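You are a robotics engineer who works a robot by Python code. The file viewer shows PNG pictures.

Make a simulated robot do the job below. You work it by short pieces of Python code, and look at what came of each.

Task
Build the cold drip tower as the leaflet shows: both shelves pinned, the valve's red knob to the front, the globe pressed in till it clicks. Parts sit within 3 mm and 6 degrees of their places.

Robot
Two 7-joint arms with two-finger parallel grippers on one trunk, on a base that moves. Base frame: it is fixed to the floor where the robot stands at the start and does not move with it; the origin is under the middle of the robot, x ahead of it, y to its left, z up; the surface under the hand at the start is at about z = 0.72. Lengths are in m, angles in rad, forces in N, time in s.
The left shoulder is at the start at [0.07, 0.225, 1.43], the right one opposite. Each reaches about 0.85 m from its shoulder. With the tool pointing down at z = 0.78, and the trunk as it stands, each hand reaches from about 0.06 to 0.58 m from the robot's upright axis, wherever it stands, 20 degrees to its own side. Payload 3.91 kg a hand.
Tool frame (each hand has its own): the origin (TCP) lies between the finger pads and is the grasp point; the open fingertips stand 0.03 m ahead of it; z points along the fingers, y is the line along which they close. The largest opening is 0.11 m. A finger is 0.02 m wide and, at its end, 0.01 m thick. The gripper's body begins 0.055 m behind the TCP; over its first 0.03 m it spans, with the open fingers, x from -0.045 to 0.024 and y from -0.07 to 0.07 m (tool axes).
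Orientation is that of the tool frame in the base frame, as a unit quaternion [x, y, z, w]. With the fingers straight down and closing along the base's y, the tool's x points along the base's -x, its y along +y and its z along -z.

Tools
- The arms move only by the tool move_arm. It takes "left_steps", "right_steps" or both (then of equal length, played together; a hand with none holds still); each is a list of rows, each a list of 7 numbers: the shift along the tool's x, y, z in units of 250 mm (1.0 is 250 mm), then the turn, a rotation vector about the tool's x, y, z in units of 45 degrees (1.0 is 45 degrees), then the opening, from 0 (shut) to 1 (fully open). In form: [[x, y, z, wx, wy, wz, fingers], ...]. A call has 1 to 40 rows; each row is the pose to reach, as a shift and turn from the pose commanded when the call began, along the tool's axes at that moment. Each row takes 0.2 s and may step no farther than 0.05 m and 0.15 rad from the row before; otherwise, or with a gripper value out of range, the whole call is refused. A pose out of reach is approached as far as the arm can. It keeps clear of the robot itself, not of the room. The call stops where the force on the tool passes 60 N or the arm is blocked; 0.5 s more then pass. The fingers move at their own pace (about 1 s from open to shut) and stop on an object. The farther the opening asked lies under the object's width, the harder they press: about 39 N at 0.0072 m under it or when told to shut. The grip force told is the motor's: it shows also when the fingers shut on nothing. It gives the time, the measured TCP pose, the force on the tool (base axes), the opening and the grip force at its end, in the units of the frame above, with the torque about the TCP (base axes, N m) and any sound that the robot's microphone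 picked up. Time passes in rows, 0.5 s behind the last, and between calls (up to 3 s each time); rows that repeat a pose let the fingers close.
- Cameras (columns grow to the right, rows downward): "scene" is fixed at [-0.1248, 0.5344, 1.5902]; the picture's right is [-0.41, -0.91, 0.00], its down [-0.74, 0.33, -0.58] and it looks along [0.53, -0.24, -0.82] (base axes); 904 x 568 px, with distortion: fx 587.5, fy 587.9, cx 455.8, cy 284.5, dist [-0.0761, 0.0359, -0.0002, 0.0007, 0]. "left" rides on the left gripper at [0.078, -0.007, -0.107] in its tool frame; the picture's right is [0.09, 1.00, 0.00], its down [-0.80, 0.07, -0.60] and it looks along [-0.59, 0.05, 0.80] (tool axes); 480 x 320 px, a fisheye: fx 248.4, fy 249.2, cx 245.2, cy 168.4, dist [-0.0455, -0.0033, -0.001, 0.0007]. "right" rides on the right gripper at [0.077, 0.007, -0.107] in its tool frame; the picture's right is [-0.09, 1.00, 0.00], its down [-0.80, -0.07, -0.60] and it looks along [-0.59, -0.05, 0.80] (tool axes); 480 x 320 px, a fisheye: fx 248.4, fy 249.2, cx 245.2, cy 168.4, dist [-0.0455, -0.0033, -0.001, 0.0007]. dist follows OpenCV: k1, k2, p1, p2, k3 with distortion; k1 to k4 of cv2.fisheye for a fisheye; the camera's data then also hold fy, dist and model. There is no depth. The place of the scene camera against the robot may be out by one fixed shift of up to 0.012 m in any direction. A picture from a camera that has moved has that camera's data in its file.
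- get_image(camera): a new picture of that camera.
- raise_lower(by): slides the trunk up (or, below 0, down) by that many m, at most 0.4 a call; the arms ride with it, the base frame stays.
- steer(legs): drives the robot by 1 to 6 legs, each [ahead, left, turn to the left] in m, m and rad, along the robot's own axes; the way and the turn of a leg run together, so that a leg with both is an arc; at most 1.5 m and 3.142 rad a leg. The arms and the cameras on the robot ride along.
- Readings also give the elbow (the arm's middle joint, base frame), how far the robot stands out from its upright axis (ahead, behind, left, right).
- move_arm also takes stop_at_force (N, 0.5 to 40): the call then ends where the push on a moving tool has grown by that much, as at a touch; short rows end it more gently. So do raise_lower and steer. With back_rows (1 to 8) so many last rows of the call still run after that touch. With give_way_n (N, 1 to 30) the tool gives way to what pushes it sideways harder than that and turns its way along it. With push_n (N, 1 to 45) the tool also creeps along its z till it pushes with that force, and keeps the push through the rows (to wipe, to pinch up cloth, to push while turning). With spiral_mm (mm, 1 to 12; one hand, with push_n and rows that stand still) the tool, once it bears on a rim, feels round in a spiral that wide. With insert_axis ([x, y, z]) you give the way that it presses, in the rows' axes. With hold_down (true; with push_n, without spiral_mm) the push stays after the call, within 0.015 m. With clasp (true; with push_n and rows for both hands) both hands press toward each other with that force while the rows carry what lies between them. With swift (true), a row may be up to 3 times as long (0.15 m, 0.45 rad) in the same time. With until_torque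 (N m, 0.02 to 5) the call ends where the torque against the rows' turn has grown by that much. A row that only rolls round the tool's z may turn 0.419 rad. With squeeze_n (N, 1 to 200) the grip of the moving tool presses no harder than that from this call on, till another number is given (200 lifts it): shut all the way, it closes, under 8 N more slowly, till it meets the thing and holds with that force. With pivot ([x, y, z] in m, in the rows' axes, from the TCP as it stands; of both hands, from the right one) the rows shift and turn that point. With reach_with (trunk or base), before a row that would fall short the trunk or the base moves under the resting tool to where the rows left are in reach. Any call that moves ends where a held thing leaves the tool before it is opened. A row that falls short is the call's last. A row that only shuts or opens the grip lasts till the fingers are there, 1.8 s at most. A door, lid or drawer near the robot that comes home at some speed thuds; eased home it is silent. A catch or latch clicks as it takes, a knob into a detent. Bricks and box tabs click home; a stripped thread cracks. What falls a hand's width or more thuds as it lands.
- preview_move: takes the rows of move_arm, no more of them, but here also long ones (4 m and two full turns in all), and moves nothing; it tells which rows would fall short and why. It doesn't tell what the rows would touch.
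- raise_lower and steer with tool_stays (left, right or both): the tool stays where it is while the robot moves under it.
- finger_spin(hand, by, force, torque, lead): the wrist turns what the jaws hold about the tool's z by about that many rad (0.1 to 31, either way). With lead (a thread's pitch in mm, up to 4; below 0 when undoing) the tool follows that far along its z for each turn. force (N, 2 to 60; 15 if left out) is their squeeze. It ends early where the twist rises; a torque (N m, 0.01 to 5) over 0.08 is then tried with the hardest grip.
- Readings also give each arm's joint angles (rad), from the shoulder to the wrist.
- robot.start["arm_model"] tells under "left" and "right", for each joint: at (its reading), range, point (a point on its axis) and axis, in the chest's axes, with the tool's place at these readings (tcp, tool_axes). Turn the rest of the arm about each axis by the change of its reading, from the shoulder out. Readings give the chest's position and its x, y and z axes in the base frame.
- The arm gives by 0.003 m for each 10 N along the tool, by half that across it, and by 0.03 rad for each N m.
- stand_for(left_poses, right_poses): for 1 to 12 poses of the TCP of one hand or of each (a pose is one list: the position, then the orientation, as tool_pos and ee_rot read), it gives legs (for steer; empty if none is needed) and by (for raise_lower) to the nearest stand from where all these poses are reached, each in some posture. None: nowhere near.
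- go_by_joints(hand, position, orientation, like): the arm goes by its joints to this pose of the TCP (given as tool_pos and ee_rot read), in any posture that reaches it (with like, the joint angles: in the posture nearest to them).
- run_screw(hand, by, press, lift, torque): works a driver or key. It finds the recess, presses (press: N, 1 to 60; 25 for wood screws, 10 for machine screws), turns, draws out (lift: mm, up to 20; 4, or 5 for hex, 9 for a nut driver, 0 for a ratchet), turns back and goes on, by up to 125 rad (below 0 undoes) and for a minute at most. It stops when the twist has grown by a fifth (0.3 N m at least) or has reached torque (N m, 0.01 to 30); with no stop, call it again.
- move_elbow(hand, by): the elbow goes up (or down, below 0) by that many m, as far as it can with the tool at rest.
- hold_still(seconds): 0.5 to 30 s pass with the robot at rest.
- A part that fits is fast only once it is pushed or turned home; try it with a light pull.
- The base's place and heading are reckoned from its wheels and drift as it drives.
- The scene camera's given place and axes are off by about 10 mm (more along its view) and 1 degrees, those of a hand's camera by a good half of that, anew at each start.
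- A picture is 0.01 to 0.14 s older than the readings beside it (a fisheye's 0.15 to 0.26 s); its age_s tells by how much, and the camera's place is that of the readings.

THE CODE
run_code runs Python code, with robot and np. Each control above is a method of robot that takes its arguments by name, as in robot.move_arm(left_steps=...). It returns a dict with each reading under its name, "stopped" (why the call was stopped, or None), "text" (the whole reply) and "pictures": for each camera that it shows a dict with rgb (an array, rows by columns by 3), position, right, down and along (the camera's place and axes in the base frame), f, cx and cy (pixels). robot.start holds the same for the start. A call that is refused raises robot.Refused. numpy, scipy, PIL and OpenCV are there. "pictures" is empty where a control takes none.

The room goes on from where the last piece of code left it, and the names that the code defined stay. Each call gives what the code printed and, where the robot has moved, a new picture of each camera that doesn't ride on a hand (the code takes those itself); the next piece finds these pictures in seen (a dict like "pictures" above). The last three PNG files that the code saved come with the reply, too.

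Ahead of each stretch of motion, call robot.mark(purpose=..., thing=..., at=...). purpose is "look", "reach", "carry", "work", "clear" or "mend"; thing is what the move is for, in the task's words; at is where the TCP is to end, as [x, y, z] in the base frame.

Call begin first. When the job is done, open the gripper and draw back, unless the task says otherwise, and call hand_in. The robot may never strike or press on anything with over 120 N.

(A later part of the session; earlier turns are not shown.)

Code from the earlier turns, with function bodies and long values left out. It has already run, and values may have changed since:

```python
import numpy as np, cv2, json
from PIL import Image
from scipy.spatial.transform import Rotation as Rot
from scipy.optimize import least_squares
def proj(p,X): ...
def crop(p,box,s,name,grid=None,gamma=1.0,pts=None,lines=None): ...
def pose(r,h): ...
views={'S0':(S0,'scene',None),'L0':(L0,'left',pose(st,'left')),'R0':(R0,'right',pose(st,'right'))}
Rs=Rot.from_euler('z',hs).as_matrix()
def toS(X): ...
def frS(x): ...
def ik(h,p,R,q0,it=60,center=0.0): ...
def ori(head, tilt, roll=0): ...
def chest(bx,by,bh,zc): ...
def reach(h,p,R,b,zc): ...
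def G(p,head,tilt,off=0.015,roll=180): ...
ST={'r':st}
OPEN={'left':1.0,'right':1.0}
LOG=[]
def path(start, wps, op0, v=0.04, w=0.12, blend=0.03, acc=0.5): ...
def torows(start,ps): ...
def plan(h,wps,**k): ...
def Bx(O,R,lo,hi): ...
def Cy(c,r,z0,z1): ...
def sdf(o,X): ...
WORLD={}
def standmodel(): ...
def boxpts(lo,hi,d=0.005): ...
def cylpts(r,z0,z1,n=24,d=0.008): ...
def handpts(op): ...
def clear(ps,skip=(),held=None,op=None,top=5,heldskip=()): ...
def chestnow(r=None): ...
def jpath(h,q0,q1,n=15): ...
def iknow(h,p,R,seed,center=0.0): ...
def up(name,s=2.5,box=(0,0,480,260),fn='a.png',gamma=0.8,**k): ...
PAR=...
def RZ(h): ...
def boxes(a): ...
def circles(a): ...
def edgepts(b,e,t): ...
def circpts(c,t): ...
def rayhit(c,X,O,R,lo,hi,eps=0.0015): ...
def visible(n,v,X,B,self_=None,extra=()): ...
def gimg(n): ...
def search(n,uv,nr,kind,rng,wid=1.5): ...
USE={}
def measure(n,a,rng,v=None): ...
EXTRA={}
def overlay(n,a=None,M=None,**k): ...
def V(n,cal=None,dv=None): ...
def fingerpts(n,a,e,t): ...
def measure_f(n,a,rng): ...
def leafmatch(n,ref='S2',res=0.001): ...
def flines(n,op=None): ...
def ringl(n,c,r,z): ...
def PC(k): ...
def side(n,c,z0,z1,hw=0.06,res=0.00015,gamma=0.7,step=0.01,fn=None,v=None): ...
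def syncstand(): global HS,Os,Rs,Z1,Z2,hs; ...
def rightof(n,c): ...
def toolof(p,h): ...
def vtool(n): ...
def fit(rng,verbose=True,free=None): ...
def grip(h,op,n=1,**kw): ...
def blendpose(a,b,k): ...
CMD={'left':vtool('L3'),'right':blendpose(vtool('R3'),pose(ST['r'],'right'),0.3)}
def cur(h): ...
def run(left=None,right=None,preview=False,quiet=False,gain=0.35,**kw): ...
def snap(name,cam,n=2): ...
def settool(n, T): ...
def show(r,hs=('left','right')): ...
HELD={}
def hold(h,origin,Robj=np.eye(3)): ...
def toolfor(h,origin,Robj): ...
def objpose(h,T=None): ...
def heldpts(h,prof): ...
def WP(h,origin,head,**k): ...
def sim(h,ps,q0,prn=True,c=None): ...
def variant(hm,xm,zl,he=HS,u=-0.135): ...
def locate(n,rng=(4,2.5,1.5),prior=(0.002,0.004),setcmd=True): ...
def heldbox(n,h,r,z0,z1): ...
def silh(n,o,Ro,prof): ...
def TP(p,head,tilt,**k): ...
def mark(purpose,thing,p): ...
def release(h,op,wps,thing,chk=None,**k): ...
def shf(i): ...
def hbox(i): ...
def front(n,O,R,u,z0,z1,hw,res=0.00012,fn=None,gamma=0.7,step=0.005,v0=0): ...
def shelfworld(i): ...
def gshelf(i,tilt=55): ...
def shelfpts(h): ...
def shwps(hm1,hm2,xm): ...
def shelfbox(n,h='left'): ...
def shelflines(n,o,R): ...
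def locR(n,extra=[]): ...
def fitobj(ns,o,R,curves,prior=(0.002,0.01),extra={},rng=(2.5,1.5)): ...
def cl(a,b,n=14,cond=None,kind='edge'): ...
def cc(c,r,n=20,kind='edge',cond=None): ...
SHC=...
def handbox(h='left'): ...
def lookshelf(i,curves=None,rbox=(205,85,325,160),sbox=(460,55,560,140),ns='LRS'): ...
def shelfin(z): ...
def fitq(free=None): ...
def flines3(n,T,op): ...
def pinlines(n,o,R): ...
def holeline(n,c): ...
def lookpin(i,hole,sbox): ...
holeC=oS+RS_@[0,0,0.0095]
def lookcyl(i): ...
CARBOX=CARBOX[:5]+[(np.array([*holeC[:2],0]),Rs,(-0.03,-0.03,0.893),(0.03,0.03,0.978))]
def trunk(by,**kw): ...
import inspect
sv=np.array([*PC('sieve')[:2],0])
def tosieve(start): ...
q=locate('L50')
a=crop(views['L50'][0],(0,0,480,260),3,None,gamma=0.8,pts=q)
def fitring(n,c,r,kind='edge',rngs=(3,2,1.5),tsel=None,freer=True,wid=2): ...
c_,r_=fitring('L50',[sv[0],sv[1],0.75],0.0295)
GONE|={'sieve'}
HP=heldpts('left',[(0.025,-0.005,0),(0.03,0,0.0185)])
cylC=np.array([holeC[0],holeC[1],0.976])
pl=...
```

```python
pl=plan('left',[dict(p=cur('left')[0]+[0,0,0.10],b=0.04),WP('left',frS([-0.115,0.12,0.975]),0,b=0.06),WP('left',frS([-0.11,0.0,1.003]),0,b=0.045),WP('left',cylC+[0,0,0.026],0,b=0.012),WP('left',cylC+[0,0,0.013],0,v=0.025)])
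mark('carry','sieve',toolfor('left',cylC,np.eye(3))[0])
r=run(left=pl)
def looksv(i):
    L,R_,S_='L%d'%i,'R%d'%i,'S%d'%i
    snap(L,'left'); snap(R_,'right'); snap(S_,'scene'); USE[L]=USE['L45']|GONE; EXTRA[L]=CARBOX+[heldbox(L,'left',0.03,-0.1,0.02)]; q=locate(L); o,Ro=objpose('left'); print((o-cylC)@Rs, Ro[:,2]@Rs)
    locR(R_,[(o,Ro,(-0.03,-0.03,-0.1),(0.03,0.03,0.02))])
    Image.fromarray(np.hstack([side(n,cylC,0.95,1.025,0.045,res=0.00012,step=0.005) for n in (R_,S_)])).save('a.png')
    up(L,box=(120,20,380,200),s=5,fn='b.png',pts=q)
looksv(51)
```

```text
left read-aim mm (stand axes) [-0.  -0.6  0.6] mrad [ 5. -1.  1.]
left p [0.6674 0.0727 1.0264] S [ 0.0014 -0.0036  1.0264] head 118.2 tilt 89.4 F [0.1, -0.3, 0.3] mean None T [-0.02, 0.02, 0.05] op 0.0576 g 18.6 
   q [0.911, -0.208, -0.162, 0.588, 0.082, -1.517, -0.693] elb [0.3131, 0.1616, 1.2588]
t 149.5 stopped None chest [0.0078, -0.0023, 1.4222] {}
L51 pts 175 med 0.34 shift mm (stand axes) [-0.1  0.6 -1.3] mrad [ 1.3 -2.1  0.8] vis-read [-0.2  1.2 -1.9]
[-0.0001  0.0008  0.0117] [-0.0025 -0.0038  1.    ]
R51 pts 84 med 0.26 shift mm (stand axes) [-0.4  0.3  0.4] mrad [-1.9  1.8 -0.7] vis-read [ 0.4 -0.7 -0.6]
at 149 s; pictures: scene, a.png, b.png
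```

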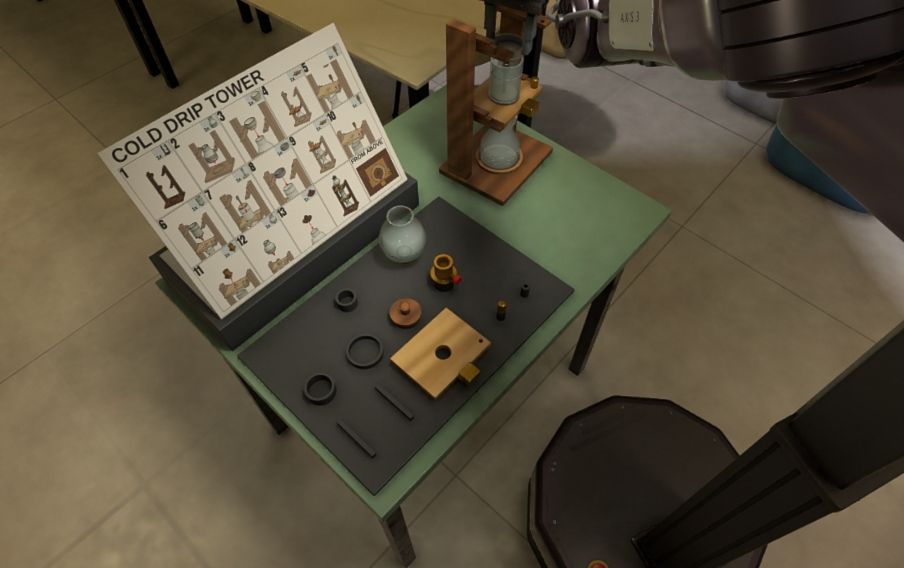

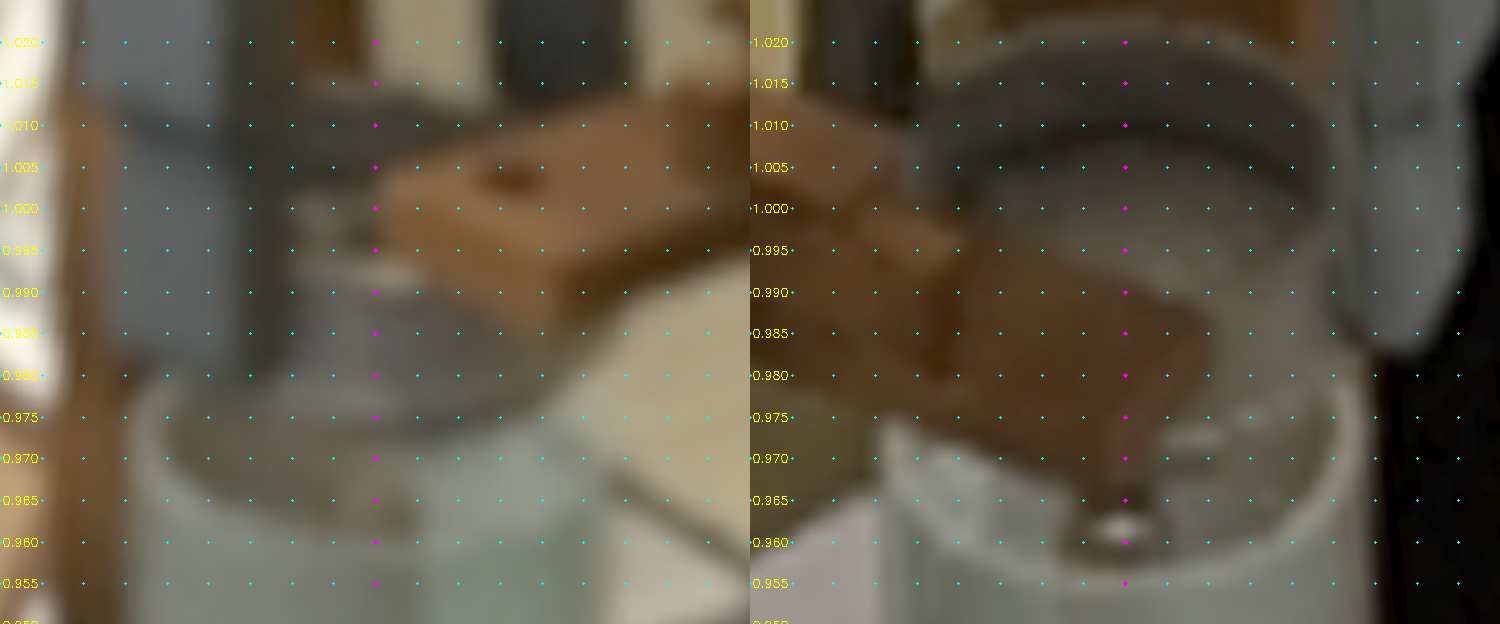

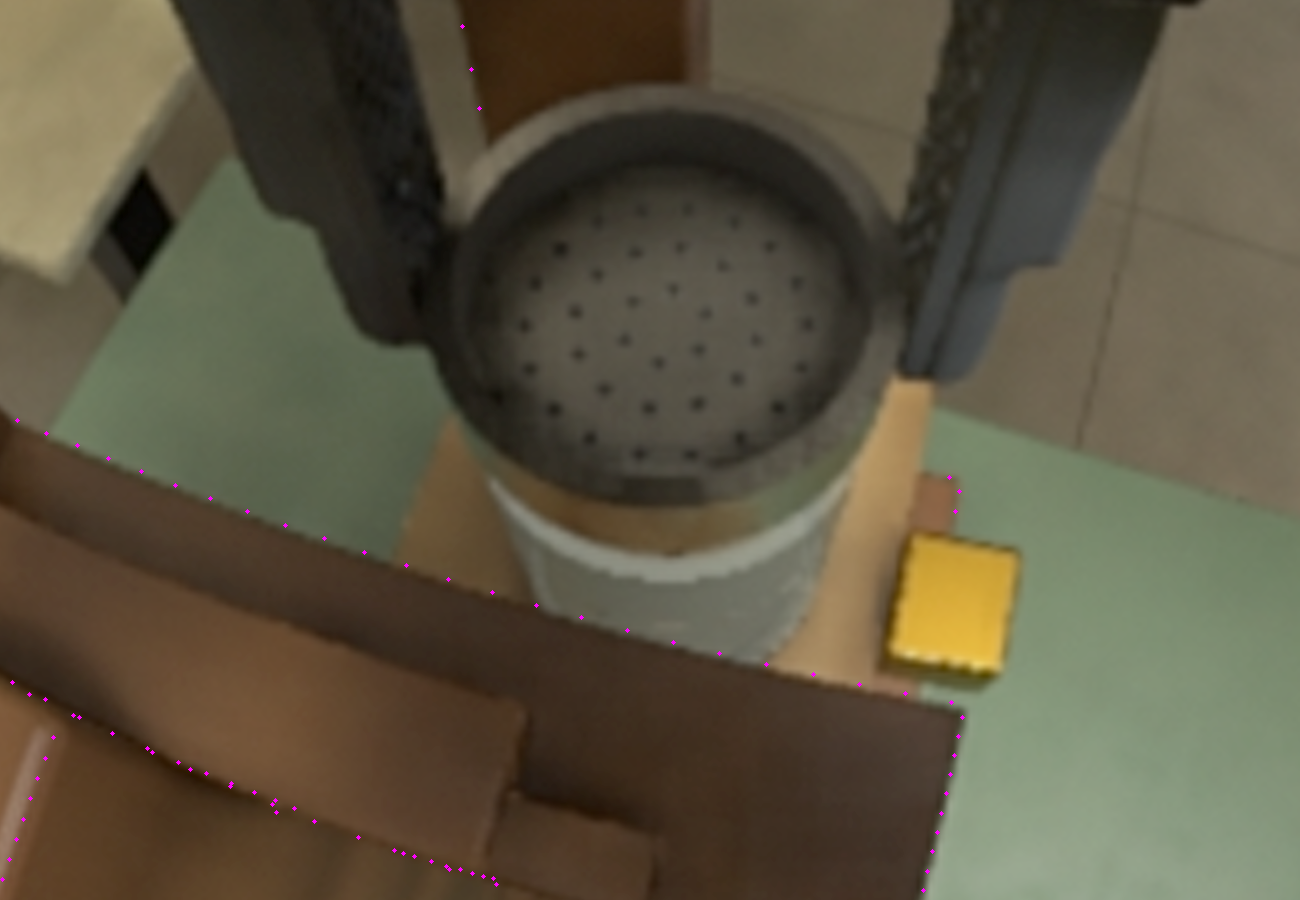

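```python
USE['L47']=USE['L45']|GONE; EXTRA['L47']=CARBOX; _=locate('L47',setcmd=False)
c47,_=fitring('L47',cylC,0.0275,kind='ridge',wid=2)
c51,_=fitring('L51',cylC,0.0275,kind='ridge',wid=3,tsel=lambda t:np.cos(t-np.radians(130))>0.55,freer=False)
o,Ro=objpose('left'); print(toS(o))
s51,_=fitring('L51',o+[0,0,0.0185],0.030)
def ov(n,cs,hw=0.045,z0=0.95,z1=1.025,res=0.00012):
    v=V(n); a=side(n,cylC,z0,z1,hw,res=res,step=1).copy(); c=cylC
    d=np.array([c[0],c[1],0])-v['position']*[1,1,0]; d/=np.linalg.norm(d); rt=np.array([d[1],-d[0],0])
    for cc,r,col in cs:
        X=circpts((cc,r),np.linspace(0,2*np.pi,48)); D=X-v['position']; s=((c-v['position'])@d)/(D@d); Y=v['position']+D*s[:,None]
        for y in Y: cv2.circle(a,(int(round(((y-c)@rt+hw)/res)),int(round((z1-y[2])/res))),1,col,-1)
    return a
cs=[(o+[0,0,0.0185],0.030,(255,0,0)),(o,0.030,(255,255,0)),(o-[0,0,0.005],0.025,(255,0,255)),(c47,0.0275,(0,255,0))]
Image.fromarray(np.hstack([ov(n,cs) for n in ('R51','S51')])).save('a.png')
```

```text
L47 pts 240 med 0.46 shift mm (stand axes) [-0.1  0.1 -0.3] mrad [1.7 1.9 4.3] vis-read [ 0.7 -0.4  0.8]
L47 ring [0.6645 0.0767 0.027 ] S [0.0008 0.0013 0.976 ] n 60 med 0.1
L51 ring [0.6648 0.076  0.0275] S [0.0007 0.0005 0.976 ] n 19 med 0.19
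[0.0009 0.0005 0.9877]
L51 ring [0.6651 0.0759 0.0296] S [0.0009 0.0003 1.0062] n 54 med 0.18
at 149 s; pictures: a.png
```

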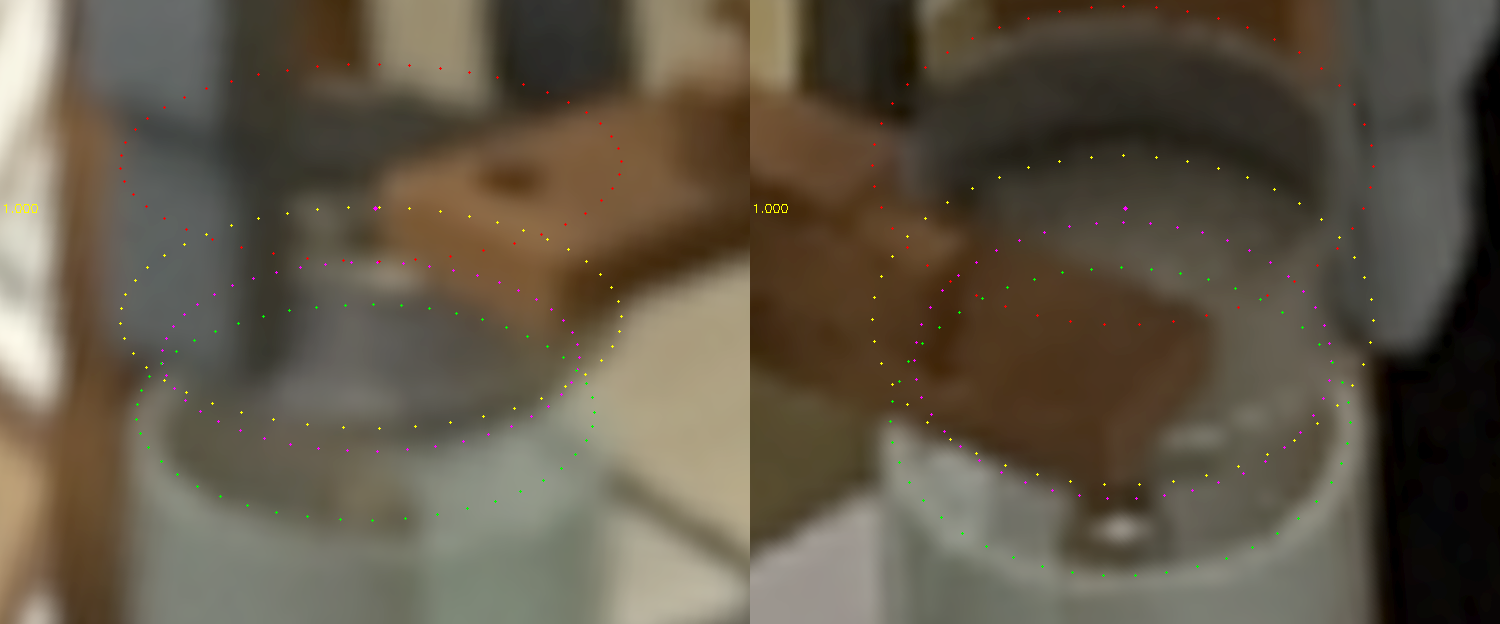

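```python
def tdown(by,F,h='left'):
    C0={k:CMD[k] for k in CMD}; m0={k:pose(ST['r'],k) for k in CMD}; z0=ST['r']['chest position'][2] if 'chest position' in ST['r'] else chestnow()[0][2]
    r=robot.raise_lower(by=by,stop_at_force=F); ST['r']=r; LOG.append(r); show(r,[h])
    for k in CMD:
        d=pose(r,k)[0]-m0[k][0]
        if k==h: print('moved',(d@Rs*1000).round(1),'chest dz',round(chestnow()[0][2]-z0,4))
        CMD[k]=(C0[k][0]+[0,0,d[2]],C0[k][1])
    return r
r=tdown(-0.016,3.5)
print(objpose('left')[0]-cylC)
looksv(52)
```

```text
left p [0.6677 0.0739 1.0092] S [ 0.0022 -0.0027  1.0092] head 118.2 tilt 89.4 F [-0.2, -0.2, 0.4] mean None T [0.04, 0.03, 0.01] op 0.0576 g 19.2 
   q [0.916, -0.216, -0.162, 0.583, 0.159, -1.517, -0.763] elb [0.3129, 0.1563, 1.2424]
t 151.1 stopped None chest [0.0078, -0.0013, 1.4062] {}
moved [  0.8   0.9 -17.2] chest dz -0.016
[-0.0005  0.0006 -0.0055]
L52 pts 210 med 0.34 shift mm (stand axes) [-0.4  0.6  0.1] mrad [ 0.6 -4.9 -1.6] vis-read [-1.2  1.1 -1.3]
[-0.0001  0.0016 -0.0048] [-0.0073 -0.0049  1.    ]
R52 pts 87 med 0.22 shift mm (stand axes) [-0.   0.9  0.3] mrad [ 0.1  1.  -0.4] vis-read [-0.5  1.4 -0.1]
at 151 s; pictures: scene, a.png, b.png
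```

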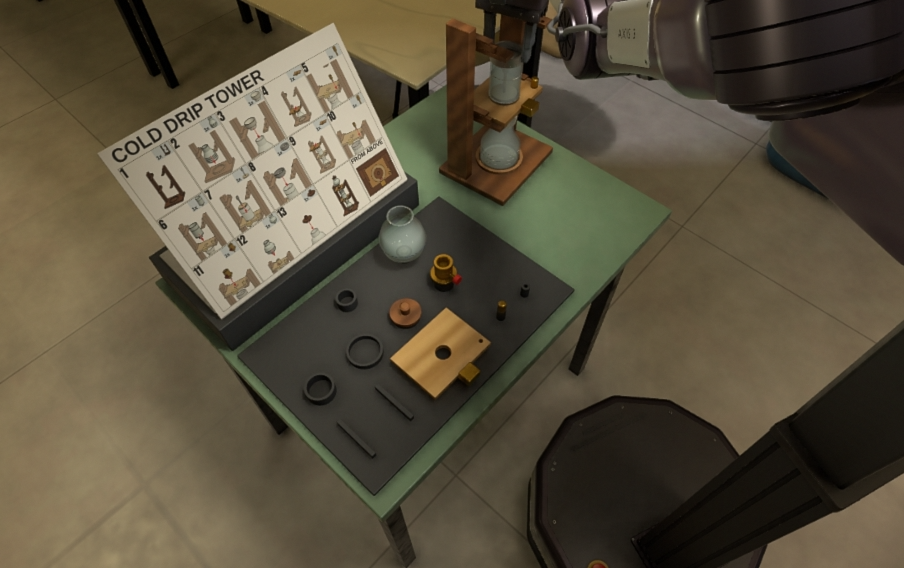

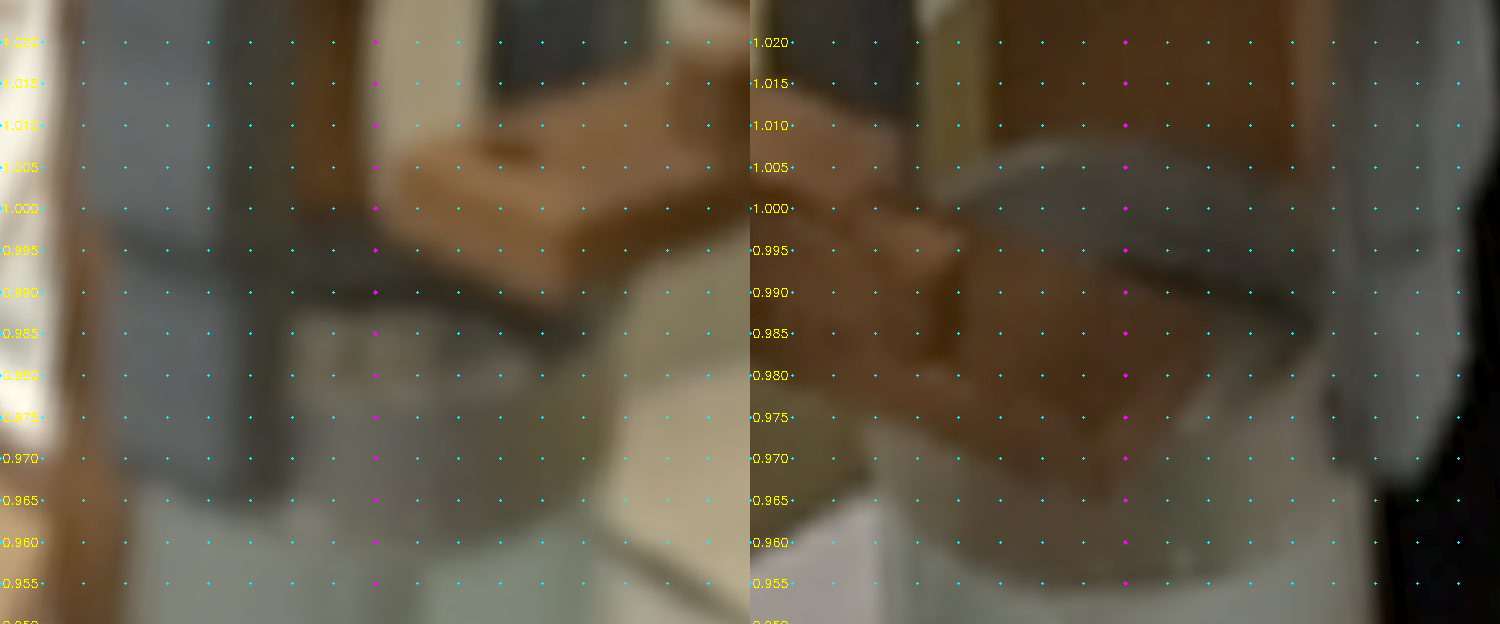

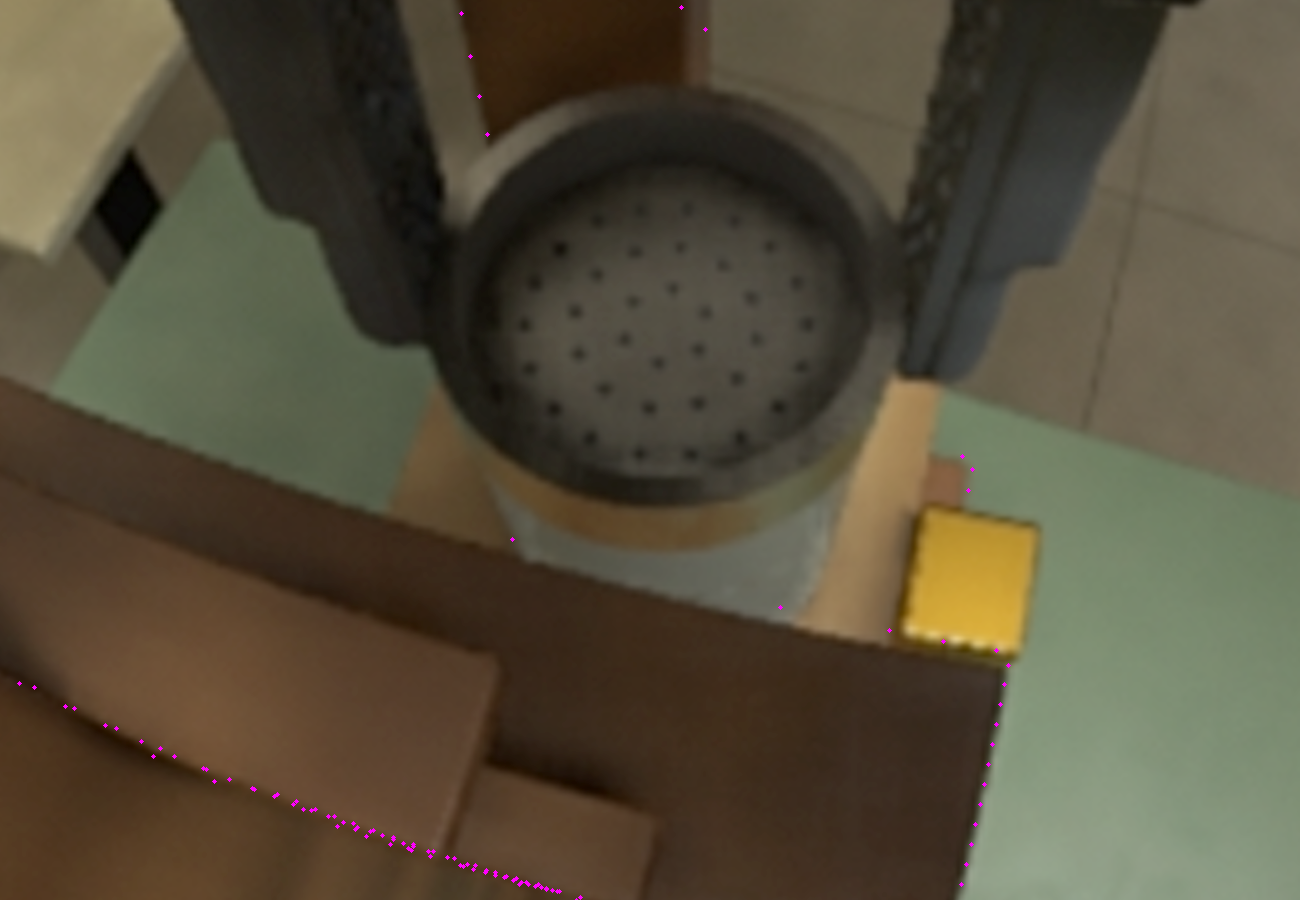

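```python
p0,R0=cur('left'); m0=pose(ST['r'],'left')
pl=[(p0-[0,0,d],R0,0.0) for d in (0.0015,0.003,0.0045,0.006,0.007)]
r=run(left=pl,stop_at_force=3.0)
print((pose(r,'left')[0]-m0[0])@Rs, objpose('left')[0])
looksv(53)
```

```text
left read-aim mm (stand axes) [ 1.1 -1.5  8.2] mrad [0. 6. 2.]
left p [0.6678 0.0735 1.0091] S [ 0.0021 -0.0031  1.0091] head 118.2 tilt 89.4 F [0.4, -0.8, 1.4] mean None T [-0.03, 0.03, 0.02] op 0.0576 g 19.8 
   q [0.918, -0.218, -0.162, 0.579, 0.159, -1.515, -0.761] elb [0.3129, 0.1563, 1.2424]
t 152.0 stopped stopped in row 2 (left hand): the force on the tool changed by as much as was asked; the commanded pose now lies on the row's line, as far along as the tool got chest [0.0078, -0.0013, 1.4062] {'stopped in row 2 (left hand)': "the force on the tool changed by as much as was asked; the commanded pose now lies on the row's line, as far along as the tool got"}
[-0.0001 -0.0004 -0.0001] [0.6661 0.0759 0.9723]
L53 pts 170 med 0.29 shift mm (stand axes) [-1.   0.8 -0. ] mrad [-1.2 -1.7 -1. ] vis-read [-1.   1.   0.2]
[-0.0002  0.001  -0.0034] [-0.0027 -0.0041  1.    ]
R53 pts 91 med 0.23 shift mm (stand axes) [0.3 0.1 0.4] mrad [-0.9  1.2 -0.7] vis-read [-0.5  1.   0.6]
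at 152 s; pictures: scene, a.png, b.png
```

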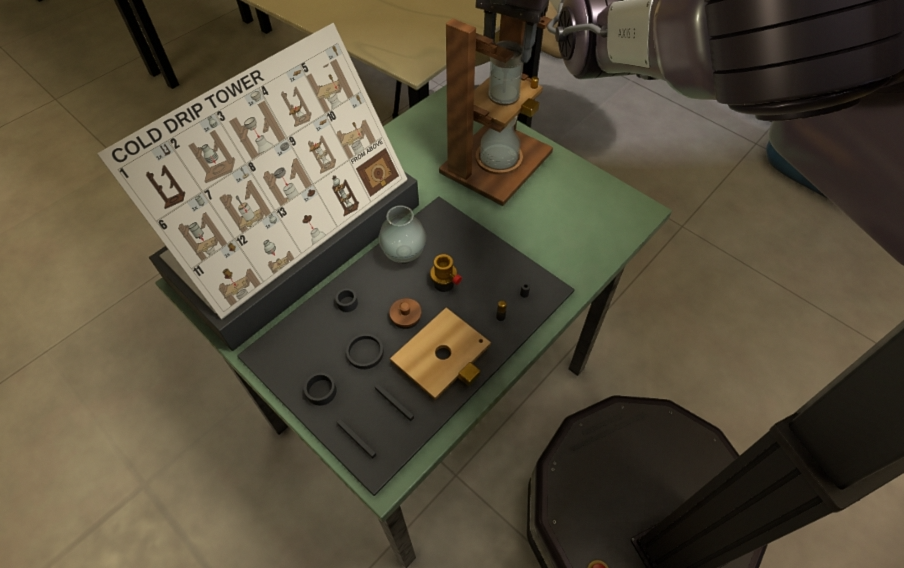

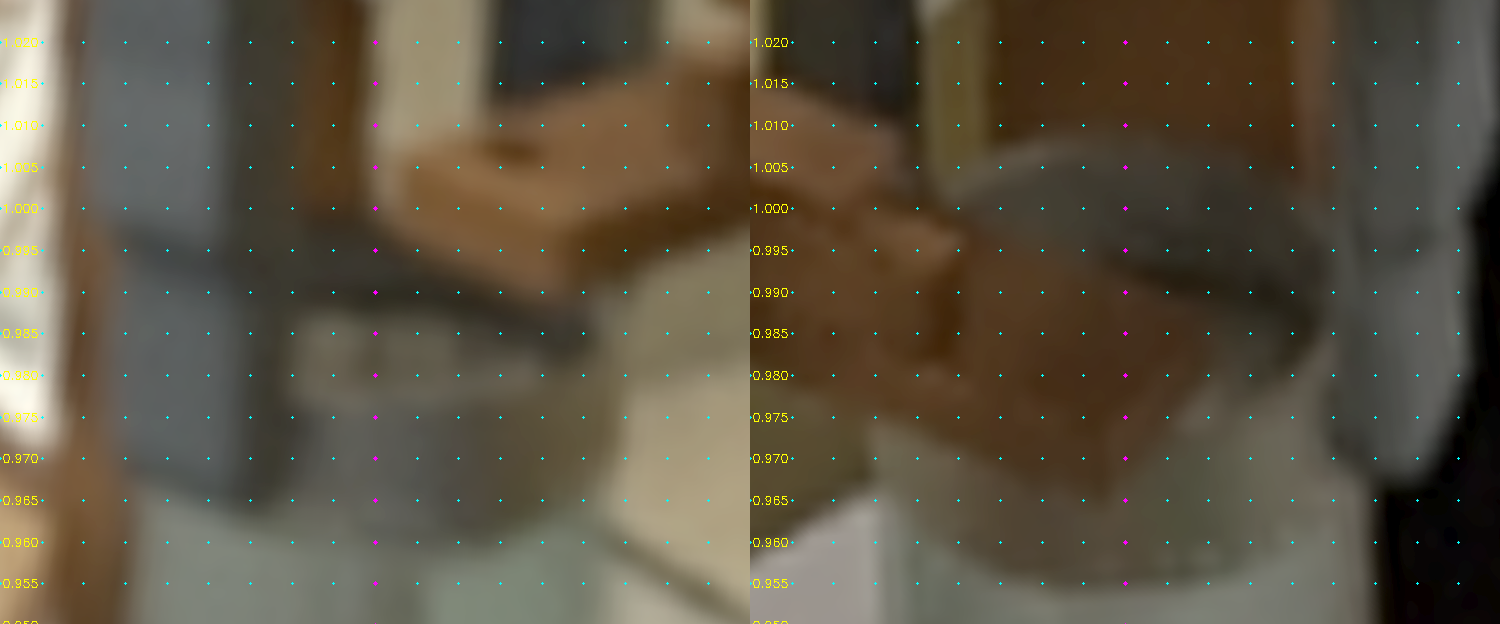

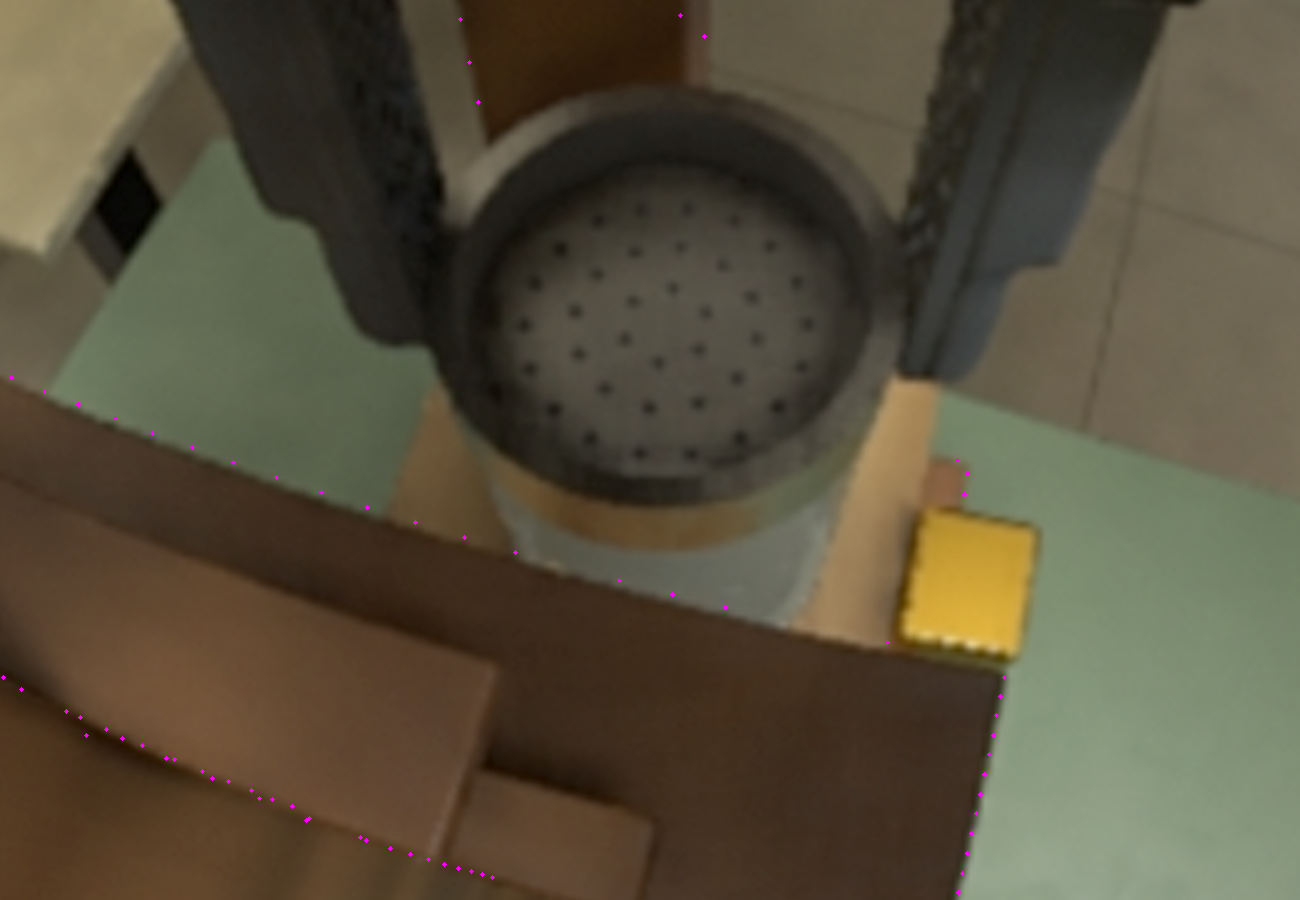

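```python
WORLD['sieveIn']=[Cy(cylC,0.030,0.976,0.991)] if 'Cy' in globals() and len(inspect.signature(Cy).parameters)==4 else None
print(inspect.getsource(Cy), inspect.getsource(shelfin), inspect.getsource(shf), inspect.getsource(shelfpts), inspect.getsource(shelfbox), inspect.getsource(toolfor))
for k in ('sieve','cyl','carafe','funnel','pinA'): 
    if k in WORLD: print(k, WORLD[k])
g2=gshelf(2); print(g2[0], shf(2)[0], np.degrees(PAR['s2h']))
```

```text
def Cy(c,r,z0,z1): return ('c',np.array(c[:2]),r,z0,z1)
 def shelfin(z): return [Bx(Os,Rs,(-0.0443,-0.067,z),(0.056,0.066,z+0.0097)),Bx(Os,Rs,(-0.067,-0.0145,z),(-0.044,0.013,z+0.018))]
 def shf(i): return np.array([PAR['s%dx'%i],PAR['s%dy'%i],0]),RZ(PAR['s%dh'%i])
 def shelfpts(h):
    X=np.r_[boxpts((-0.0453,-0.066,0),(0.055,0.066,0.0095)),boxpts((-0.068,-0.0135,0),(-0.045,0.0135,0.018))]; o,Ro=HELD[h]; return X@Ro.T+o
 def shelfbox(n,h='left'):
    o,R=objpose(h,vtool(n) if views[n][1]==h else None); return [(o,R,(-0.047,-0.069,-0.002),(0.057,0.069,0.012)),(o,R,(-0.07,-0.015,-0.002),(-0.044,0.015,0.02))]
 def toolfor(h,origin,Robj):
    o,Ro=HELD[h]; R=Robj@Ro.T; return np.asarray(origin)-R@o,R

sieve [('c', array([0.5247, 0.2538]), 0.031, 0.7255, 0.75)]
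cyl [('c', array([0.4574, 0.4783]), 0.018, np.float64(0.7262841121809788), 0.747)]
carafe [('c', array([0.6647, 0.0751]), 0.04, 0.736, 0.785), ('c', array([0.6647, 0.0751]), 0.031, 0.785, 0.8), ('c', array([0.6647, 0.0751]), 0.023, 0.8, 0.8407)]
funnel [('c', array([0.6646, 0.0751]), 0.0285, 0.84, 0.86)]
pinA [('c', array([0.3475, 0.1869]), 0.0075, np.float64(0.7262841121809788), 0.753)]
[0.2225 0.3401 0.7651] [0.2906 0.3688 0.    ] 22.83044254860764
at 152 s; pictures: none, as the robot has not moved
```

```python
WORLD.pop('sieve'); WORLD['sieveIn']=[Cy(cylC,0.030,0.976,0.991)]
p0,R0=cur('left'); gp,gR=g2
pre=gp-0.045*gR[:,2]
def toshelf():
    return [dict(p=p0+[0,0,0.035],b=0.02),TP(frS([-0.12,0.0,1.05]),-42,85,b=0.05,op=0.6),TP([0.46,0.17,1.0],-5,70,b=0.08,op=0.38),dict(p=pre+[0.02,-0.01,0.08],R=gR,b=0.06),dict(p=pre,R=gR)]
OPEN['left']=0.68; pl=[(p0,R0,0.68)]+plan('left',toshelf())
clear(pl+[(gp,gR,0.38)],top=8); run(left=pl,preview=True); _=sim('left',pl+[(gp,gR,0.38)],ST['r']['left_joint angles']); OPEN['left']=0.0
```

```text
clear: fing/sh2 3@22, fing/sieveIn 7@0, fing/cylIn 9@0, fing/table 9@22, body/rail2 20@0, body/posts 27@0, fing/rail2 28@0, fing/posts 53@2
22 rows: every row is in reach
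1 [ 0.94 -0.22 -0.15  0.54  0.15 -1.49 -0.76] 0.0 [0.32  0.154 1.249]
5 [ 0.53 -0.18 -0.37  1.28  0.33 -1.78 -0.66] 0.0001 [0.237 0.161 1.162]
9 [ 0.12  0.03 -0.39  1.79  0.55 -1.64 -0.47] 0.0 [0.126 0.223 1.111]
13 [-0.39 -0.07 -0.15  2.09  0.6  -1.25 -0.49] 0.0002 [-0.023  0.197  1.123]
17 [-0.84 -0.37  0.26  2.15 -0.05 -0.72 -0.13] 0.0001 [-0.123  0.118  1.204]
21 [-0.84 -0.31  0.43  1.8  -0.18 -0.3   0.04] 0.0 [-0.13   0.138  1.201]
23 [-0.69 -0.23  0.44  1.58 -0.15 -0.25  0.03] 0.0 [-0.1    0.16   1.169]
at 152 s; pictures: scene
```

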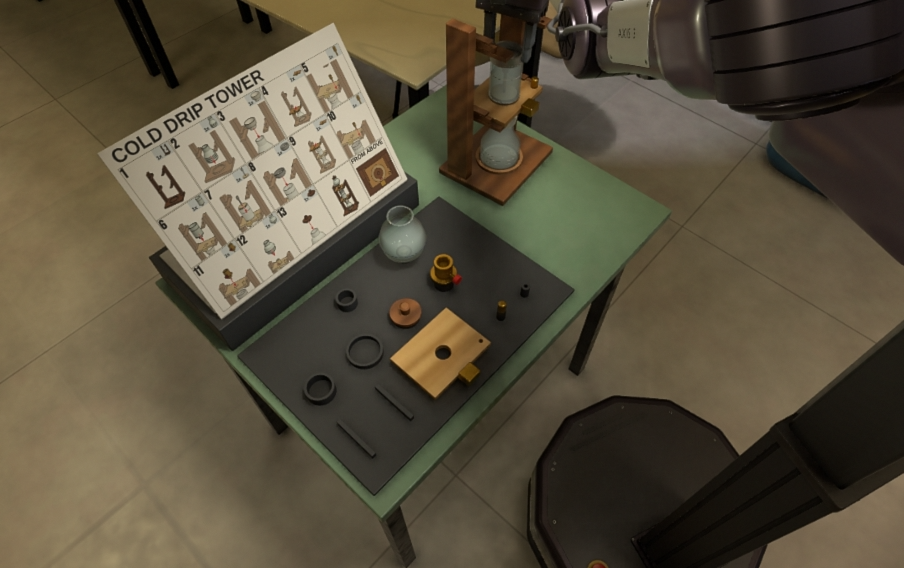

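```python
def variants(wl):
    for w in wl:
        OPEN['left']=0.68; pl=[(p0,R0,0.68)]+plan('left',w); OPEN['left']=0.0
        o=sim('left',pl+[(gp,gR,0.38)],ST['r']['left_joint angles'],prn=False); Q=np.array([x[0] for x in o]); E=np.array([x[2] for x in o])
        print(len(pl),'qmin',Q.min(0).round(2),'qmax',Q.max(0).round(2),'end',Q[-1].round(2),'elb ymin',E[:,1].min().round(3),E[-1].round(3))
A=[dict(p=p0+[0,0,0.035],b=0.02),TP(frS([-0.12,0.0,1.05]),-45,87,b=0.05,op=0.6)]
W1=A+[TP([0.45,0.22,0.98],-20,76,b=0.08,op=0.38),TP([0.28,0.32,0.88],5,62,b=0.06),dict(p=pre,R=gR)]
W2=A+[TP([0.45,0.22,0.96],-5,76,b=0.08,op=0.38),TP([0.28,0.32,0.86],15,62,b=0.06),dict(p=pre,R=gR)]
W3=A+[TP([0.45,0.22,0.96],-30,80,b=0.08,op=0.38),TP([0.26,0.33,0.87],-5,68,b=0.06),dict(p=pre,R=gR)]
W4=A+[TP([0.45,0.22,0.96],-25,65,b=0.08,op=0.38),TP([0.26,0.33,0.87],0,55,b=0.06),dict(p=pre,R=gR)]
variants([W1,W2,W3,W4])
for r_ in LOG:
    p_=r_['left_tool_pos']
    if p_[0]<0.3 and p_[2]<0.9: print(r_['time_s'],p_,r_['left_joint angles'],r_['left_elbow'],r_['chest position'][2])
```

```text
21 qmin [-0.78 -0.37 -0.41  0.54 -0.47 -1.81 -0.94] qmax [ 0.94 -0.01  0.57  2.05  0.46 -0.26 -0.03] end [-0.65 -0.3   0.53  1.58 -0.21 -0.26 -0.04] elb ymin 0.119 [-0.089  0.142  1.166]
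21 qmin [-0.78 -0.37 -0.42  0.54 -0.25 -1.8  -0.77] qmax [ 0.94  0.02  0.53  2.01  0.57 -0.26 -0.03] end [-0.65 -0.3   0.53  1.58 -0.21 -0.26 -0.04] elb ymin 0.117 [-0.089  0.142  1.166]
23 qmin [-0.78 -0.37 -0.4   0.54 -0.69 -1.81 -1.02] qmax [ 0.94 -0.02  0.7   2.    0.38 -0.26 -0.04] end [-0.65 -0.3   0.53  1.58 -0.21 -0.26 -0.05] elb ymin 0.119 [-0.089  0.142  1.166]
22 qmin [-0.78 -0.37 -0.4   0.54 -0.7  -1.79 -1.02] qmax [ 0.94 -0.08  0.68  2.    0.38 -0.26 -0.04] end [-0.65 -0.3   0.53  1.58 -0.21 -0.26 -0.05] elb ymin 0.116 [-0.089  0.142  1.166]
32.0 [0.2606, 0.5289, 0.8274] [-0.48, 1.653, -1.038, 1.916, 0.742, -0.658, 1.861] [0.0838, 0.5268, 1.2949] 1.2907
52.7 [0.1326, 0.4679, 0.8108] [-1.012, -0.154, 0.871, 2.011, -0.681, -0.295, 0.454] [-0.1777, 0.1946, 1.1178] 1.2899
54.3 [0.1638, 0.4799, 0.7646] [-0.878, -0.072, 0.808, 1.838, -0.613, -0.316, 0.393] [-0.1536, 0.218, 1.0913] 1.2899
55.1 [0.1639, 0.4804, 0.7654] [-0.881, -0.073, 0.81, 1.845, -0.606, -0.319, 0.386] [-0.1509, 0.2167, 1.0895] 1.2899
at 152 s; pictures: none, as the robot has not moved
```

```python
OPEN['left']=0.68; plA=[(p0,R0,0.68)]+plan('left',W1); clear(plA,top=6); pv=run(left=plA,preview=True); OPEN['left']=0.0
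if 'every row is in reach' in pv['text']:
    mark('clear','sieve',plA[5][0]); grip('left',0.68)
    mark('reach','upper shelf',gp)
    r=run(left=plA[1:])
    snap('L54','left'); snap('S54','scene'); snap('R54','right')
    USE['L54']=set(GONE); EXTRA['L54']=CARBOX; q=locate('L54'); print('to grasp (tool)',(gp-cur('left')[0])@gR)
    up('L54',s=3,fn='a.png',pts=q)
    Image.fromarray(np.hstack([side(n,cylC,0.87,1.025,0.06,res=0.0002,step=0.01) for n in ('R54','S54')])).save('b.png')
```

```text
clear: fing/sieveIn 7@0, fing/cylIn 9@0, body/rail2 20@0, fing/sh2 25@20, body/posts 27@0, fing/rail2 28@0
21 rows: every row is in reach
left p [0.6673 0.0741 1.0092] S [ 0.002  -0.0024  1.0092] head 124.1 tilt 89.3 F [0.0, 0.2, -1.0] mean [0.27, 0.03, 0.3] T [-0.01, 0.01, 0.0] op 0.0746 g 0.2 
   q [0.915, -0.216, -0.164, 0.585, 0.159, -1.52, -0.761] elb [0.3139, 0.1572, 1.2448]
t 152.8 stopped None chest [0.0078, -0.0013, 1.4062] {}
left read-aim mm (stand axes) [-0.4 -2.1  1. ] mrad [ 4. -2.  2.]
left p [0.1994 0.328  0.8029] S [-0.2818  0.448   0.8029] head 23.3 tilt 54.9 F [0.5, -0.6, 0.0] mean None T [0.03, 0.0, 0.0] op 0.0416 g 0.0 
   q [-0.878, -0.185, 0.302, 1.768, -0.054, -0.265, 0.134] elb [-0.1464, 0.1758, 1.2055]
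t 159.4 stopped None chest [0.0041, 0.0001, 1.407] {}
L54 pts 245 med 0.17 shift mm (stand axes) [ 0.9 -1.2  2. ] mrad [ 0.7 -3.   2.5] vis-read [ 1.3 -0.1  1.6]
to grasp (tool) [0.0024 0.0022 0.0464]
at 159 s; pictures: scene, a.png, b.png
```

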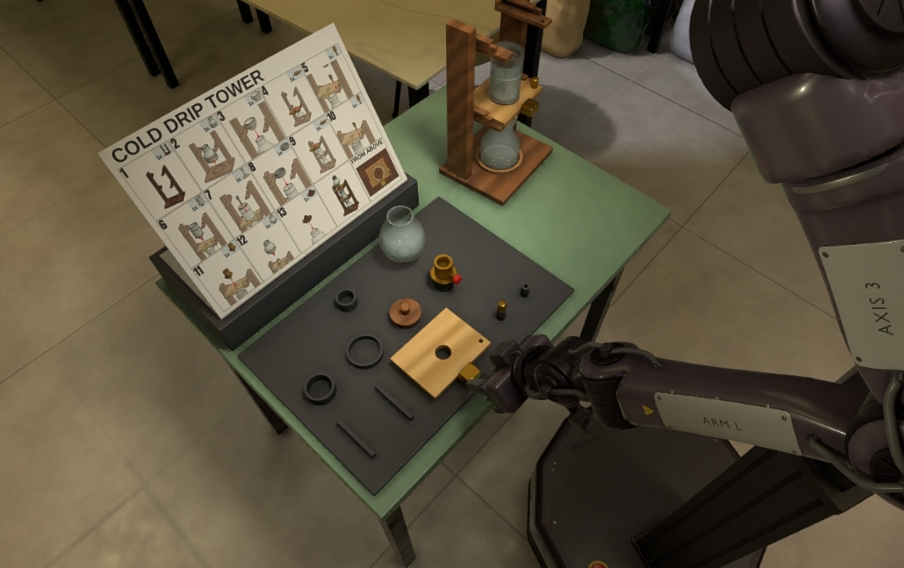

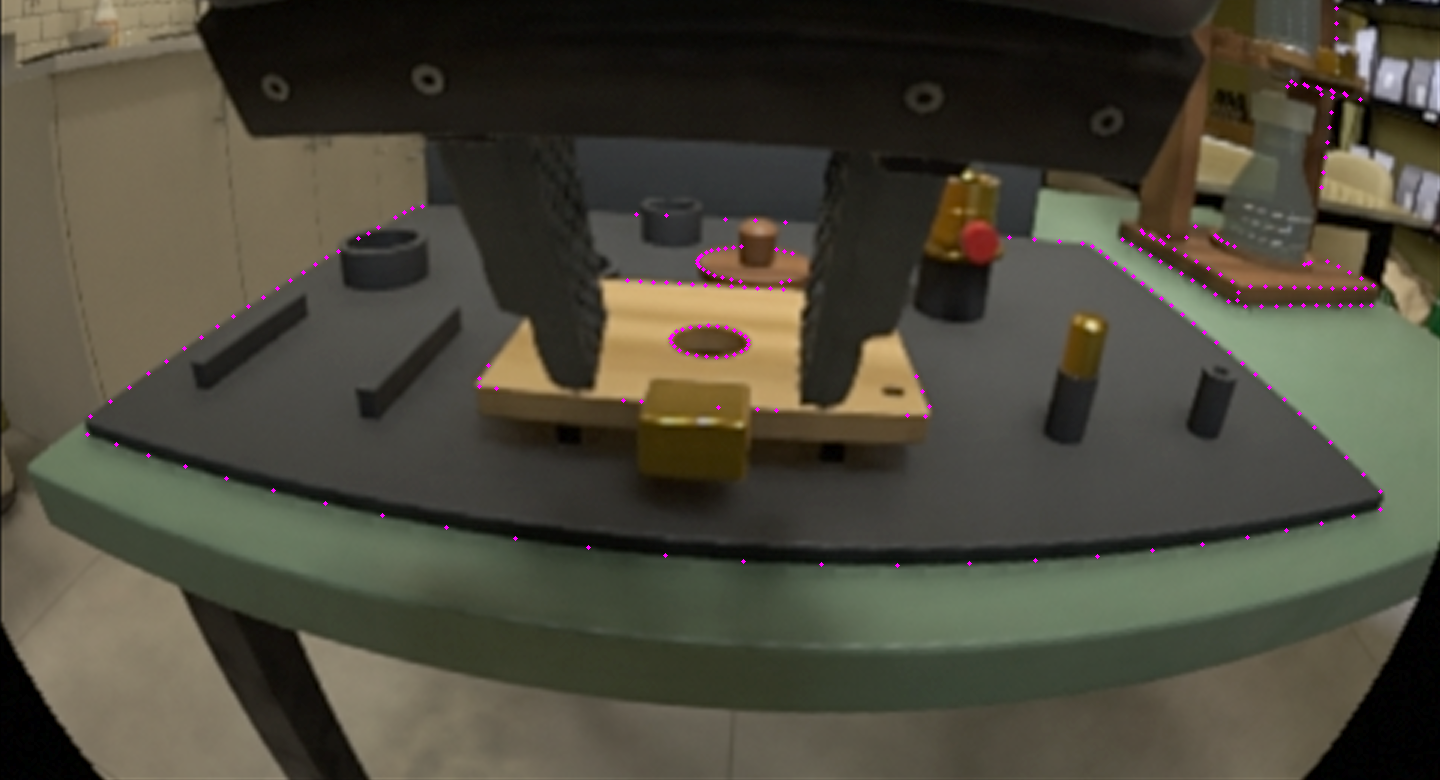

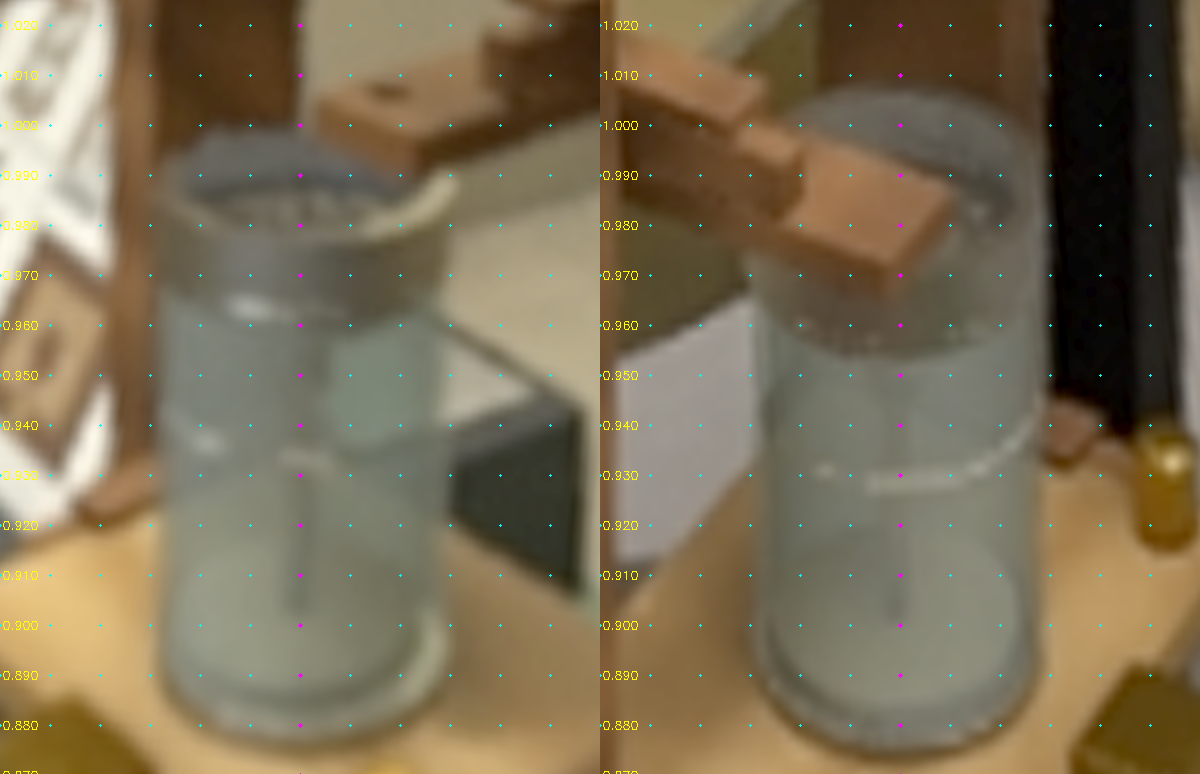

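```python
pl=plan('left',[dict(p=gp-0.015*gR[:,2],R=gR,b=0.008),dict(p=gp,R=gR,v=0.02)])
r=run(left=pl)
snap('L55','left'); USE['L55']=set(GONE); EXTRA['L55']=CARBOX; q=locate('L55'); print('to grasp (tool)',(gp-cur('left')[0])@gR, Rot.from_matrix(gR@cur('left')[1].T).as_rotvec())
up('L55',s=3,fn='a.png',pts=q)
```

```text
left read-aim mm (stand axes) [0.3 1.1 0.2] mrad [2. 3. 1.]
left p [0.2222 0.3412 0.7653] S [-0.2555  0.4484  0.7653] head 23.0 tilt 55.2 F [-0.5, -0.5, -0.2] mean None T [-0.03, -0.01, 0.02] op 0.0416 g 0.0 
   q [-0.735, -0.127, 0.319, 1.583, -0.058, -0.239, 0.148] elb [-0.1149, 0.1911, 1.1715]
t 160.6 stopped None chest [0.004, 0.0001, 1.407] {}
L55 pts 194 med 0.25 shift mm (stand axes) [ 2.   0.2 -1.7] mrad [-1.9  0.2  2. ] vis-read [ 1.7 -0.3 -2. ]
to grasp (tool) [ 0.0005 -0.001  -0.0025] [ 0.0022 -0.001  -0.0027]
at 161 s; pictures: scene, a.png
```

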